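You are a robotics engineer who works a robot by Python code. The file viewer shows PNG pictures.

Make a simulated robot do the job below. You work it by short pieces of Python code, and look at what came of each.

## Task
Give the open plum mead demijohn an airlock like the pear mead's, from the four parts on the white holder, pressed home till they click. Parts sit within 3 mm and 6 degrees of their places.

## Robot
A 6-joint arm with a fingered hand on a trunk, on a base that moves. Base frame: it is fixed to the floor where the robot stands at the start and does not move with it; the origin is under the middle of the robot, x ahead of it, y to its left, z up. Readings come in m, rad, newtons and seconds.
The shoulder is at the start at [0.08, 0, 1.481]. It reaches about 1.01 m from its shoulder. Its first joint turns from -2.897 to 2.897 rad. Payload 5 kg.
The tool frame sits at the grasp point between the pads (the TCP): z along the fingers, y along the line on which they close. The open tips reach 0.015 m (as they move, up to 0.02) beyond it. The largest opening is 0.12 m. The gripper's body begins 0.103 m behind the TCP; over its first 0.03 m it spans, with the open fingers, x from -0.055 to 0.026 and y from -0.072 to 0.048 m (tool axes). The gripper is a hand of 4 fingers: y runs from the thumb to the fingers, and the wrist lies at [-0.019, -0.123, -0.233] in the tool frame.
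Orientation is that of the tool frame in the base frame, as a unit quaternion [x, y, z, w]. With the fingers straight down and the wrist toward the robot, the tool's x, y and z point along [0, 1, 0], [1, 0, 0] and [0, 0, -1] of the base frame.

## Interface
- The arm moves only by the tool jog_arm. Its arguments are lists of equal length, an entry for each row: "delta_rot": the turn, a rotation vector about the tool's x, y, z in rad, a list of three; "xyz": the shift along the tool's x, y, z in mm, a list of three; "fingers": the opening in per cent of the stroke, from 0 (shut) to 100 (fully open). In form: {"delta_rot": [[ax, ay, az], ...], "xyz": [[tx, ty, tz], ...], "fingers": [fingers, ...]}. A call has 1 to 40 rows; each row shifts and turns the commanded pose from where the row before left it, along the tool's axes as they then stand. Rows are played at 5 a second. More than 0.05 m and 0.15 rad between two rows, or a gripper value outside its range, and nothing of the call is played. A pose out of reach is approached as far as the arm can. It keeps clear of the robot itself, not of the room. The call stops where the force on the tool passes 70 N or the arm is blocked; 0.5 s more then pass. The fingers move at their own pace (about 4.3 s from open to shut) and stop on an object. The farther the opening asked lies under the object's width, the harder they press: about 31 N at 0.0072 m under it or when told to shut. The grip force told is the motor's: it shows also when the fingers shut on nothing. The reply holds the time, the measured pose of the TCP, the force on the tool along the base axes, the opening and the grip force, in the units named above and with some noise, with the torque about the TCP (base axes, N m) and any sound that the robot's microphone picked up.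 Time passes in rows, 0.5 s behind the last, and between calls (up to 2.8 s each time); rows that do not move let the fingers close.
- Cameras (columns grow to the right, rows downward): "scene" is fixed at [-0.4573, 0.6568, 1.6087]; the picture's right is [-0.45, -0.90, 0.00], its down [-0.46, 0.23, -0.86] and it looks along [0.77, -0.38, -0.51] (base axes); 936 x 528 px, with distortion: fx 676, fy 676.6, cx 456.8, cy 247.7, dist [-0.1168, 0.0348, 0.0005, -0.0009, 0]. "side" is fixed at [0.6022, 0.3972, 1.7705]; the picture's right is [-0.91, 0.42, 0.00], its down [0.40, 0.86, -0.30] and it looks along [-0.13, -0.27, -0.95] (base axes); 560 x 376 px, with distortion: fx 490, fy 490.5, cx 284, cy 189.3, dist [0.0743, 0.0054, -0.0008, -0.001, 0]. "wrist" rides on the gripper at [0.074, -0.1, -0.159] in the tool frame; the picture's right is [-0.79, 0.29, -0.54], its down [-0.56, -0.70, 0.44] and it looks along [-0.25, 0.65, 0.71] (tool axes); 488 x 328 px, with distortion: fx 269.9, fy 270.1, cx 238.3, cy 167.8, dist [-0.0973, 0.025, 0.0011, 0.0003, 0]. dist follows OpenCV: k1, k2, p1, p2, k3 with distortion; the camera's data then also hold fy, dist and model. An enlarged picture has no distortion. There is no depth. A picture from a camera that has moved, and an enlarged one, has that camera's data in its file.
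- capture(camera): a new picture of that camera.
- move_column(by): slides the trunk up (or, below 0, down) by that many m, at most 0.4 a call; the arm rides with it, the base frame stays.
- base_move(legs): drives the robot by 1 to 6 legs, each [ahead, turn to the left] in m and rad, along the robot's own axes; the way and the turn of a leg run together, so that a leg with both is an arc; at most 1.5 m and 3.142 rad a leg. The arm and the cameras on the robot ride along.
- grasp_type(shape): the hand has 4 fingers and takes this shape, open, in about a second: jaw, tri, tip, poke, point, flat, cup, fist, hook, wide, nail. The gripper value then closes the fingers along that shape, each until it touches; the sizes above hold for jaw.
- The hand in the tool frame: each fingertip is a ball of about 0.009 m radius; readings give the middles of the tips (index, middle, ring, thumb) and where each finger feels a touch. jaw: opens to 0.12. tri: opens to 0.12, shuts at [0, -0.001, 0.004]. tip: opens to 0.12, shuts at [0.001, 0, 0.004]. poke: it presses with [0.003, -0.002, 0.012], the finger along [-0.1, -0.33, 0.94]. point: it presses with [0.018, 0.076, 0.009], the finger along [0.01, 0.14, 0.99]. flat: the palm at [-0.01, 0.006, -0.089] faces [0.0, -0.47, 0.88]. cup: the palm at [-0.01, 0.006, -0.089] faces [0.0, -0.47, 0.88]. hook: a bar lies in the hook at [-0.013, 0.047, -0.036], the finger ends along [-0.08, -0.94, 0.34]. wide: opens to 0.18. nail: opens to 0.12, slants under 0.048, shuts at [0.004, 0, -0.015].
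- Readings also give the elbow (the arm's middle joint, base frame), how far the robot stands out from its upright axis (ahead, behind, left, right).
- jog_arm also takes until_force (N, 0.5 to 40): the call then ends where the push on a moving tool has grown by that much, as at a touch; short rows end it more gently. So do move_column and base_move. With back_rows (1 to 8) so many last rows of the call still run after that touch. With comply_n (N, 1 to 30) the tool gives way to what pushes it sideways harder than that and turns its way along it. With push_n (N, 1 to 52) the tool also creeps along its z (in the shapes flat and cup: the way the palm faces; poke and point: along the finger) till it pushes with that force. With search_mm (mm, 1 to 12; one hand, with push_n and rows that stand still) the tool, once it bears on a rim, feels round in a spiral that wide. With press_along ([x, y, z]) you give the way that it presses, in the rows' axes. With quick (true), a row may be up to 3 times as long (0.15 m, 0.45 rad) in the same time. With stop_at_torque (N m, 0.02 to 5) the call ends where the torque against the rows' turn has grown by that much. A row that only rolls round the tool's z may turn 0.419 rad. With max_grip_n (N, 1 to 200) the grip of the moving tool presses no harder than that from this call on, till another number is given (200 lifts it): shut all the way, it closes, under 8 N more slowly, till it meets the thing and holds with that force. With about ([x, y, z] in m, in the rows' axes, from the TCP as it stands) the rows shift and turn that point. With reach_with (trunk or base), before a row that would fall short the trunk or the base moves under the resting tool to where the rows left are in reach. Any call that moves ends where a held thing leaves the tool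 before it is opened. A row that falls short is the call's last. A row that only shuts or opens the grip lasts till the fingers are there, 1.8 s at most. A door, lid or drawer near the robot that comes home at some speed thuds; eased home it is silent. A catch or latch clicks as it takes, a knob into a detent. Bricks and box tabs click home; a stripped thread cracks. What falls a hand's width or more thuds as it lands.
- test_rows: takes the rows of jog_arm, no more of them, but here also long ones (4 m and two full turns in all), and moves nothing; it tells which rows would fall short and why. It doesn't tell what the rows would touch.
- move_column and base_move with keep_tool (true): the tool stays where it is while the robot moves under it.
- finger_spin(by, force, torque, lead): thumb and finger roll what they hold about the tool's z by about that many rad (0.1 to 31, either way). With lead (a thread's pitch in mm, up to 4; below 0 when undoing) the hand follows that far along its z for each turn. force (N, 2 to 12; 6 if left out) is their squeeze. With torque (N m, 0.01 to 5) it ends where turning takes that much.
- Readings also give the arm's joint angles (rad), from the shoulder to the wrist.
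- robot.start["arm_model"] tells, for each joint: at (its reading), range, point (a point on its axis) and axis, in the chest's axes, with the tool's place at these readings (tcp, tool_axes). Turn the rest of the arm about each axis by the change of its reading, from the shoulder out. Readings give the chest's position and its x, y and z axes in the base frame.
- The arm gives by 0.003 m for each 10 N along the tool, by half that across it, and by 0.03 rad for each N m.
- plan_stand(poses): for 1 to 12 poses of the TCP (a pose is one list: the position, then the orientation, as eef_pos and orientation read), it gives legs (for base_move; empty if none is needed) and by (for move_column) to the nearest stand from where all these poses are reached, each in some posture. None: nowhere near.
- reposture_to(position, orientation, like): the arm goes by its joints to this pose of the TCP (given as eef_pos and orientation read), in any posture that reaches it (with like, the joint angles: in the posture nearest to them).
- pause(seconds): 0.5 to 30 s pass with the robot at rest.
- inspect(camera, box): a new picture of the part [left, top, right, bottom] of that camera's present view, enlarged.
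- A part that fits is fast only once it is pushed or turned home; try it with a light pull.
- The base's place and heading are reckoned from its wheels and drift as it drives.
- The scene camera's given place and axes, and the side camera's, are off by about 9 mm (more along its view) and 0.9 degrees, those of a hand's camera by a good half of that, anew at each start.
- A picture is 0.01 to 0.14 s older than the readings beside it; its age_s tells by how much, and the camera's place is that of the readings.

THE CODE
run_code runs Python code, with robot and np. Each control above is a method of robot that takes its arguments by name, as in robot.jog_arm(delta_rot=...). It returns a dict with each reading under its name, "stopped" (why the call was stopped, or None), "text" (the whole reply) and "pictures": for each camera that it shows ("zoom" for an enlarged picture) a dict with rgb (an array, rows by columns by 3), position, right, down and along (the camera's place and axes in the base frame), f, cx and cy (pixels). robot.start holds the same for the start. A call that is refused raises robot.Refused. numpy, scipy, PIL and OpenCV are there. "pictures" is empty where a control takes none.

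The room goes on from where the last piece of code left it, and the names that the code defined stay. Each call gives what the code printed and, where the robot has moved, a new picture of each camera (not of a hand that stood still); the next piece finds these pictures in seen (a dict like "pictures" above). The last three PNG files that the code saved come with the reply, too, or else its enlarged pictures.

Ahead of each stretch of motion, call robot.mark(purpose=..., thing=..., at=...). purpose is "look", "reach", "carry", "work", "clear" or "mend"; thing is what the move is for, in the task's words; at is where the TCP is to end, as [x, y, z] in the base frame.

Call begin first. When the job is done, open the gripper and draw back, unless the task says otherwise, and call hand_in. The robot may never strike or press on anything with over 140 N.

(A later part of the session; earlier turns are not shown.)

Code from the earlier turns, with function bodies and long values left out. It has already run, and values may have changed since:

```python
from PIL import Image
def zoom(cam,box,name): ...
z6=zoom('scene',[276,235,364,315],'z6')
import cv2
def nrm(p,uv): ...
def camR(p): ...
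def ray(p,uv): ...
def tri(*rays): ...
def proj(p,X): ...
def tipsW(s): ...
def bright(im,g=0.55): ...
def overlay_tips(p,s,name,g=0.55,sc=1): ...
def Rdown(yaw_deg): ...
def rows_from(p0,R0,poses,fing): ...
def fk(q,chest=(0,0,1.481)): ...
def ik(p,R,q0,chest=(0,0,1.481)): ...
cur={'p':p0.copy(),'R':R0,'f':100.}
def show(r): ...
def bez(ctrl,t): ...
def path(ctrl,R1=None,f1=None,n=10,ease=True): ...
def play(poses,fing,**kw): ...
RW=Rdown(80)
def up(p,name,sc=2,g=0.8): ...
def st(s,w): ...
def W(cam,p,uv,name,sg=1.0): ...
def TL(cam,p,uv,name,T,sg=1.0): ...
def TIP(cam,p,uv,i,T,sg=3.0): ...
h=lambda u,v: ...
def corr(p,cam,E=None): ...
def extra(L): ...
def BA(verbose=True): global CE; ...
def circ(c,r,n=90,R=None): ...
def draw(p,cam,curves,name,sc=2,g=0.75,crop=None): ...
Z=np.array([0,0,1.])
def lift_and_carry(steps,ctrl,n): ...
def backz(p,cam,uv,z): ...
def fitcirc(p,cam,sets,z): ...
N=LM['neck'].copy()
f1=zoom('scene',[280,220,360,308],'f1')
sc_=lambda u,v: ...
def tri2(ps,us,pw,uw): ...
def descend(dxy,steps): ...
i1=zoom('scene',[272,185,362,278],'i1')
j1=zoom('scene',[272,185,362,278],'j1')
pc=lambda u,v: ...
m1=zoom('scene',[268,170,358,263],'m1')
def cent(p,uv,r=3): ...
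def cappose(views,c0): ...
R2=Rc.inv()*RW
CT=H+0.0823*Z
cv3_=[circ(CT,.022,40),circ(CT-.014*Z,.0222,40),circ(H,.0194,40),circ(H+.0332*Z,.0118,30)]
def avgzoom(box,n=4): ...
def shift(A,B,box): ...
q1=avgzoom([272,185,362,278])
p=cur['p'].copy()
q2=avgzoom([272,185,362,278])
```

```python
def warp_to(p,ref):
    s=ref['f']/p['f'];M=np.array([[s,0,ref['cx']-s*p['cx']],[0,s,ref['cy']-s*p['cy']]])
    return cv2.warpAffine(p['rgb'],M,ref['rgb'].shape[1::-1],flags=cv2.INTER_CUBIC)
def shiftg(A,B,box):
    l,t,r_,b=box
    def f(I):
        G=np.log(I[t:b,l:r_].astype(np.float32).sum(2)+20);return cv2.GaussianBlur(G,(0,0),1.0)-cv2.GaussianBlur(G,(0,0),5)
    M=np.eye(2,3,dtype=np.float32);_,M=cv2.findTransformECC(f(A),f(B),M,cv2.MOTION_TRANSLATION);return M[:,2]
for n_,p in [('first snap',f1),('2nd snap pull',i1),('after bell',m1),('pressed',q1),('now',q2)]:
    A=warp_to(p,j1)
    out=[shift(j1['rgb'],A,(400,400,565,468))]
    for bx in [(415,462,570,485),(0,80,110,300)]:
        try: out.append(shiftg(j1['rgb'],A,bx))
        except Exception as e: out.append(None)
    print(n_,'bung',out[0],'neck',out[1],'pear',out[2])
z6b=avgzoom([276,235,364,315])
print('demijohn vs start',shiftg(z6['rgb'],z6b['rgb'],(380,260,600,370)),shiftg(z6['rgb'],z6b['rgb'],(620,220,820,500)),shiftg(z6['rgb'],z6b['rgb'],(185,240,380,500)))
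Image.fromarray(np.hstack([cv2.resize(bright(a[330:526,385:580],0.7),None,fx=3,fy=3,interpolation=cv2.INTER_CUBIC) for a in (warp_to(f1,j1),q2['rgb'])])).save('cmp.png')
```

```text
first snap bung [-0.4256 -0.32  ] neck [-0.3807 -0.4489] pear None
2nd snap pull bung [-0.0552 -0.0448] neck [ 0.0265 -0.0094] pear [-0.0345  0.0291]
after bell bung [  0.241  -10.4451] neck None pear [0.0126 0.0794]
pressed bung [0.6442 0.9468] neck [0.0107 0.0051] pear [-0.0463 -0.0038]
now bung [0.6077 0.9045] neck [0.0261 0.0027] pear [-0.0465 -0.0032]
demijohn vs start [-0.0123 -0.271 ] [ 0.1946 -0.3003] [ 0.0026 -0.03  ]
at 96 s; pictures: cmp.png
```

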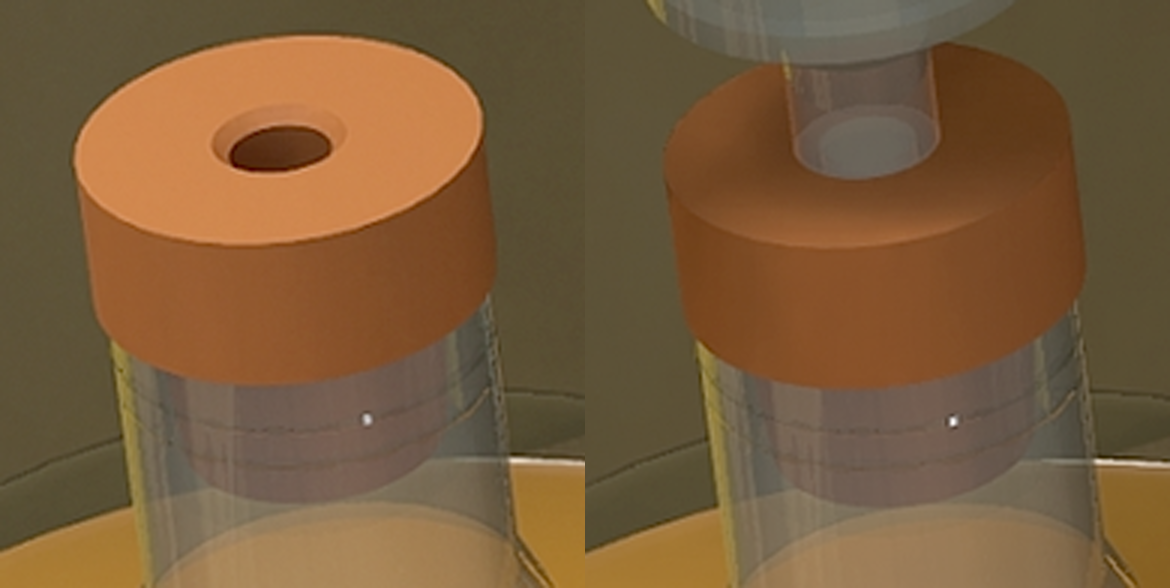

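```python
cur['R']=R2
p=cur['p']+[0.0004,-0.0008,-0.0015]
robot.mark(purpose='work',thing='light pull on the airlock to check that the bung holds',at=p.tolist())
r=play([(p,R2)]*5,[52,46,42,22,22],max_grip_n=8)
q3=avgzoom([272,185,362,278],2);print('bung shift px',shift(j1['rgb'],q3['rgb'],(400,400,565,468)))
cur['R']=R2;p=cur['p'].copy()
s32=play([(p+Z*d,R2) for d in (.0005,.001,.0015,.0015,.0015,.0015)],22)
q4=avgzoom([272,185,362,278],2)
try: print('bung shift px',shift(j1['rgb'],q4['rgb'],(400,400,565,468)))
except Exception as e: print(e)
draw(q4,'scene',cv3_,'o1',sc=2,crop=[290,20,630,526])
```

```text
time_s: 98.6
eef_pos: [0.4864, 0.4372, 1.1169]
orientation: [0.088, 0.996, 0.007, 0.023]
ft_force: [0.0, 1.1, 0.0]
mean force: [-0.15, 0.25, 0.1]
ft_torque: [0.0, 0.0, 0.0]
width: 0.037
finger_force: 7.6
shape: tri
fingertips: [[0.0112, 0.027, 0.0047], [-0.0111, 0.0276, 0.0045], [-0.0333, -0.0084, -0.0729], [0.0003, -0.0291, 0.0033]]
touch: [[0.0078, 0.0209, 0.0041], [-0.0073, 0.0223, 0.004], -, [0.0003, -0.0209, 0.0026]]
joint angles: [-0.667, 0.497, 0.0, 1.836, 0.401, -1.766, -0.546]
joints allow a turn about the tool's z of: [1.745, -0.698]
chest position: [-0.0004, -0.0001, 1.4815]
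aim [0.486  0.4369 1.1166] err mm [0.4 0.3 0.3] rot err deg [-0.0475  0.0306 -0.0993]
bung shift px [0.6167 0.9031]
time_s: 99.9
eef_pos: [0.4863, 0.4369, 1.1172]
orientation: [0.088, 0.996, 0.007, 0.023]
ft_force: [-0.1, 1.6, -1.5]
mean force: [0.83, 1.53, -1.36]
ft_torque: [0.02, -0.02, -0.01]
width: 0.0368
finger_force: 7.8
shape: tri
fingertips: [[0.0112, 0.027, 0.0047], [-0.0111, 0.0276, 0.0045], [-0.0333, -0.0053, -0.078], [0.0003, -0.0291, 0.0033]]
touch: [[0.0084, 0.0206, 0.0037], [-0.0061, 0.0215, 0.0041], -, [-0.0004, -0.0215, 0.0031]]
joint angles: [-0.667, 0.497, 0.0, 1.84, 0.401, -1.768, -0.546]
joints allow a turn about the tool's z of: [1.745, -0.698]
chest position: [-0.0002, 0.0001, 1.4815]
aim [0.4864 0.4372 1.1184] err mm [-0.1 -0.3 -1.2] rot err deg [-0.0475  0.0306 -0.0993]
bung shift px [0.6404 0.8749]
at 100 s; pictures: scene, wrist, side, o1.png
```

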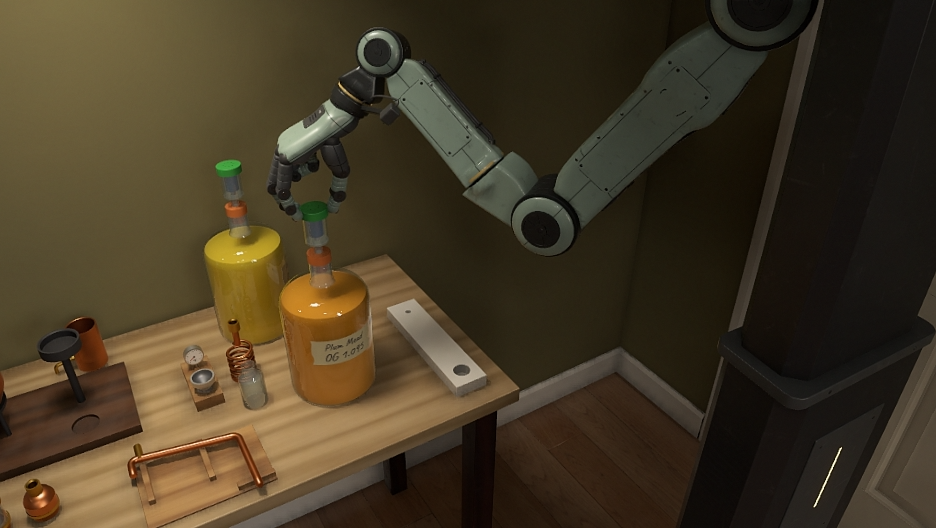

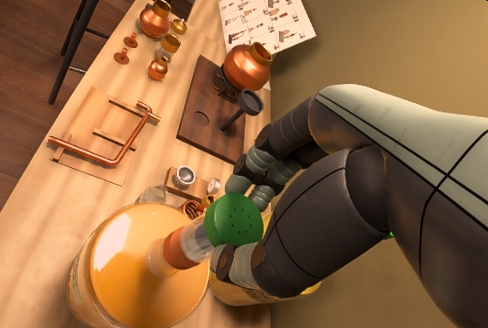

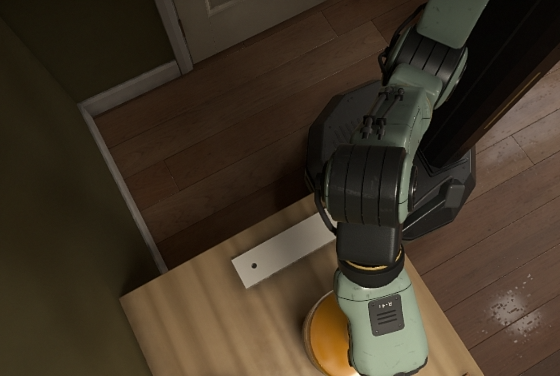

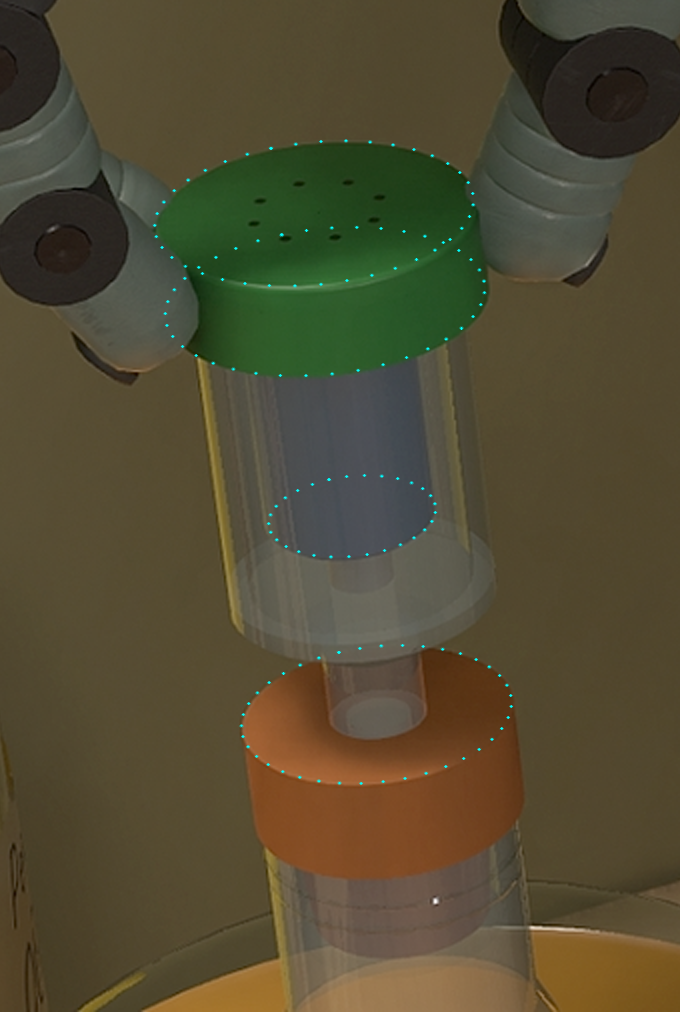

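```python
print('cap moved',shiftg(q2['rgb'],q4['rgb'],(405,103,490,148)),'body moved',shiftg(q2['rgb'],q4['rgb'],(385,200,440,235)))
cur['R']=R2
p=cur['p']+[0.0002,0.0004,-0.0005]
end=np.array([0.58,0.22,1.15])
robot.mark(purpose='clear',thing='finished airlock on the plum mead demijohn',at=end.tolist())
first=[(p,R2)]*4+[(p+0.004*Z,R2),(p+0.012*Z,R2),(p+0.022*Z,R2)]
p00=cur['p'].copy();cur['p']=first[-1][0];cur['f']=62
more,f=path([(p[0],p[1],1.185),(0.54,0.38,1.18),end],RW,100,n=13);cur['p']=p00
for q,_ in more: print(q.round(3),round(np.linalg.norm((q-N)[:2]),3),end=' | ')
t=robot.test_rows(**rows_from(cur['p'],R2,first+more,60))['text'];print(t)
assert t.startswith('every row')
s33=play(first+more,[38,43,48,52,56,59,62]+f)
u1=avgzoom([190,150,360,295]);Image.fromarray(bright(u1['rgb'],0.8)).save('u1.png')
u2=avgzoom([272,185,362,278]);print('bung shift px',shift(j1['rgb'],u2['rgb'],(400,400,565,468)));draw(u2,'scene',cv3_,'u2',sc=2,crop=[290,20,630,526])
u3=zoom('side',[330,300,420,362],'u3');draw(u3,'side',[circ(CT,.022,40)],'u3')
```

```text
cap moved [ 0.7568 -0.0866] body moved [ 0.4833 -0.0226]
[0.487 0.436 1.148] 0.002 | [0.492 0.43  1.161] 0.01 | [0.502 0.416 1.169] 0.027 | [0.513 0.398 1.172] 0.048 | [0.525 0.376 1.173] 0.073 | [0.536 0.353 1.171] 0.098 | [0.546 0.329 1.168] 0.124 | [0.555 0.305 1.165] 0.15 | [0.562 0.282 1.161] 0.173 | [0.569 0.261 1.158] 0.195 | [0.574 0.243 1.154] 0.213 | [0.578 0.229 1.152] 0.228 | [0.58 0.22 1.15] 0.237 | would fall short: row 18, 20 (row 18: joint 5 at its end (1 is at the shoulder); short by 0.018 m and 0.0 rad; the last pose is in reach with the trunk moved by 0.05 m; with reach_with the robot looks for a place from which the rows are in reach)
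fingertips at the last pose, as now bent (base frame): [[0.573, 0.248, 1.146], [0.595, 0.245, 1.146], [0.611, 0.208, 1.229], [0.574, 0.19, 1.148]]
Traceback (most recent call last):
  File "code55", line 12, in <module>
    assert t.startswith('every row')
           ~~~~~~~~~~~~^^^^^^^^^^^^^
AssertionError
at 100 s; pictures: scene, wrist, side
```

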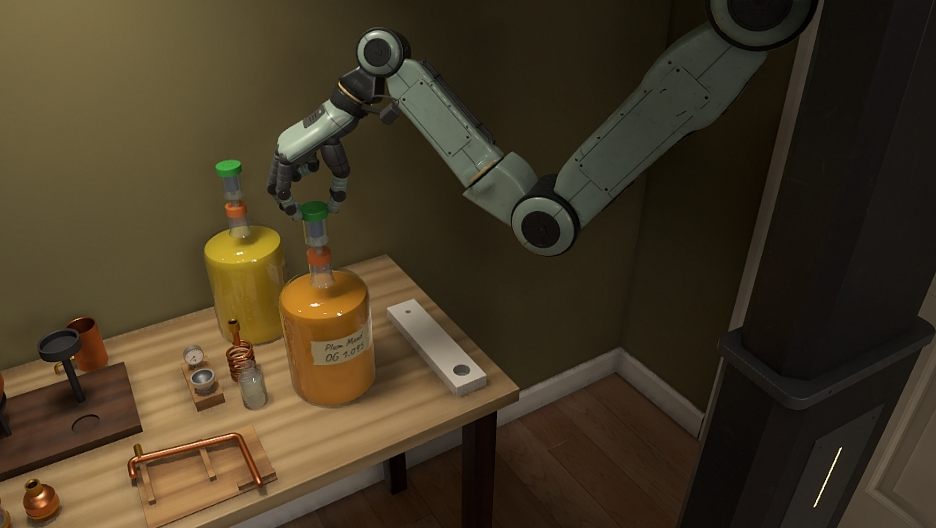

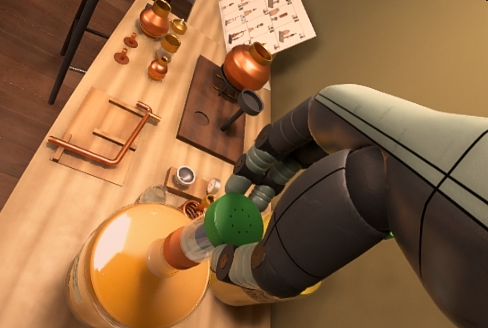

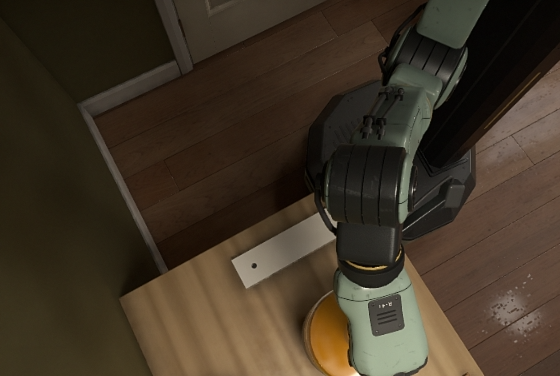

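```python
cur['R']=R2
end=np.array([0.58,0.22,1.14])
p00=cur['p'].copy();cur['p']=first[-1][0];cur['f']=62
more,f=path([(p[0],p[1],1.185),(0.54,0.38,1.18),end],Rdown(55),100,n=13);cur['p']=p00
t=robot.test_rows(**rows_from(cur['p'],R2,first+more,60))['text'];print(t)
assert t.startswith('every row')
robot.mark(purpose='clear',thing='finished airlock on the plum mead demijohn',at=end.tolist())
s33=play(first+more,[38,43,48,52,56,59,62]+f)
u1=avgzoom([190,150,360,295]);Image.fromarray(bright(u1['rgb'],0.8)).save('u1.png')
u2=avgzoom([272,185,362,278]);print('bung shift px',shift(j1['rgb'],u2['rgb'],(400,400,565,468)));draw(u2,'scene',cv3_,'u2',sc=2,crop=[290,20,630,526])
u3=zoom('side',[330,300,420,362],'u3');draw(u3,'side',[circ(CT,.022,40)],'u3')
```

```text
every row is in reach
fingertips at the last pose, as now bent (base frame): [[0.586, 0.248, 1.136], [0.605, 0.236, 1.136], [0.604, 0.196, 1.219], [0.563, 0.195, 1.138]]
time_s: 106.0
eef_pos: [0.5787, 0.2191, 1.1415]
orientation: [0.301, 0.953, 0.0, -0.002]
ft_force: [-0.5, -0.4, 0.1]
ft_torque: [0.01, 0.02, 0.03]
width: 0.1134
finger_force: 0.0
shape: tri
fingertips: [[0.0115, 0.069, 0.0047], [-0.0109, 0.069, 0.0043], [-0.033, -0.009, -0.0656], [-0.0002, -0.0696, 0.002]]
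joint angles: [-0.236, 0.459, 0.0, 2.005, 0.44, -1.92, -0.452]
joints allow a turn about the tool's z of: [1.396, -0.349]
chest position: [-0.0004, -0.0005, 1.4815]
aim [0.58 0.22 1.14] err mm [-1.3 -0.9  1.5] rot err deg [ 0.069   0.2187 -0.0569]
bung shift px [0.6694 0.9879]
at 107 s; pictures: scene, wrist, side, u1.png, u2.png, u3.png
```

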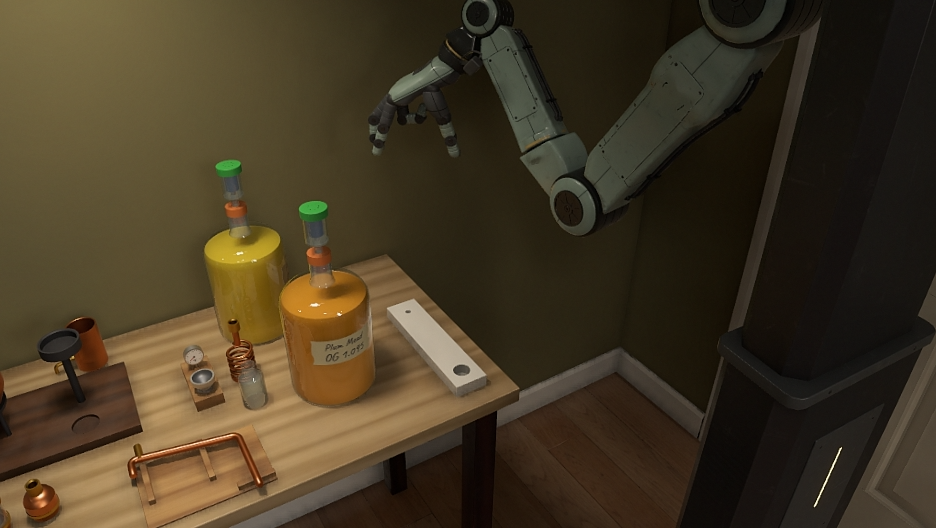

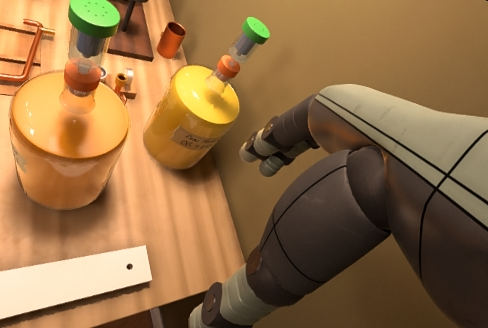

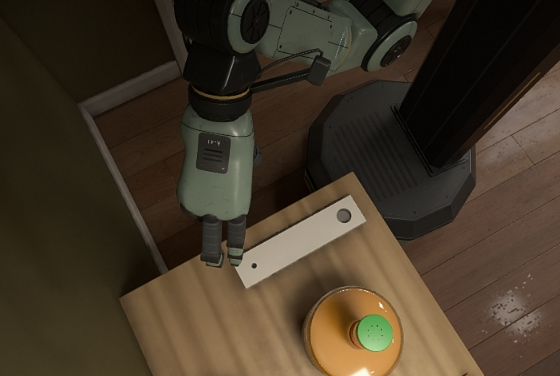

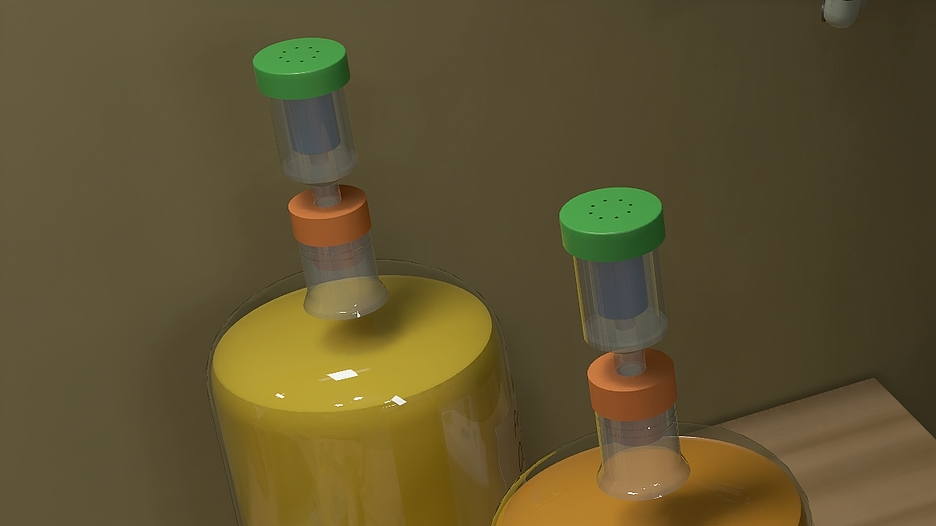

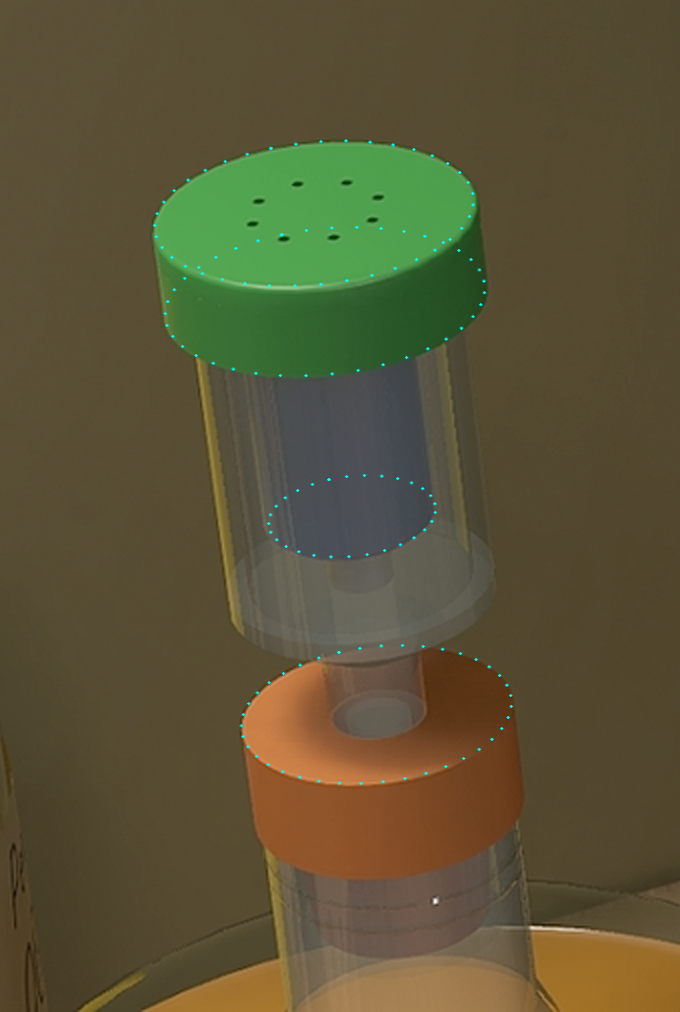

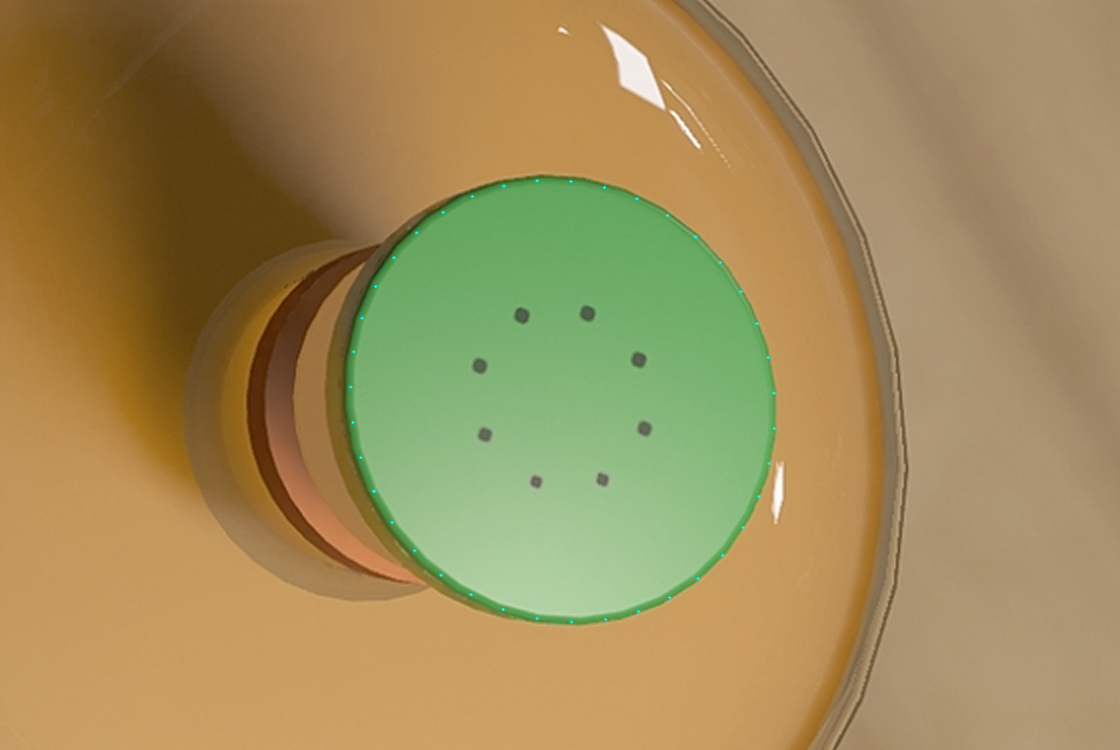

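Request:
hand_in()

```text
Handed in.
```

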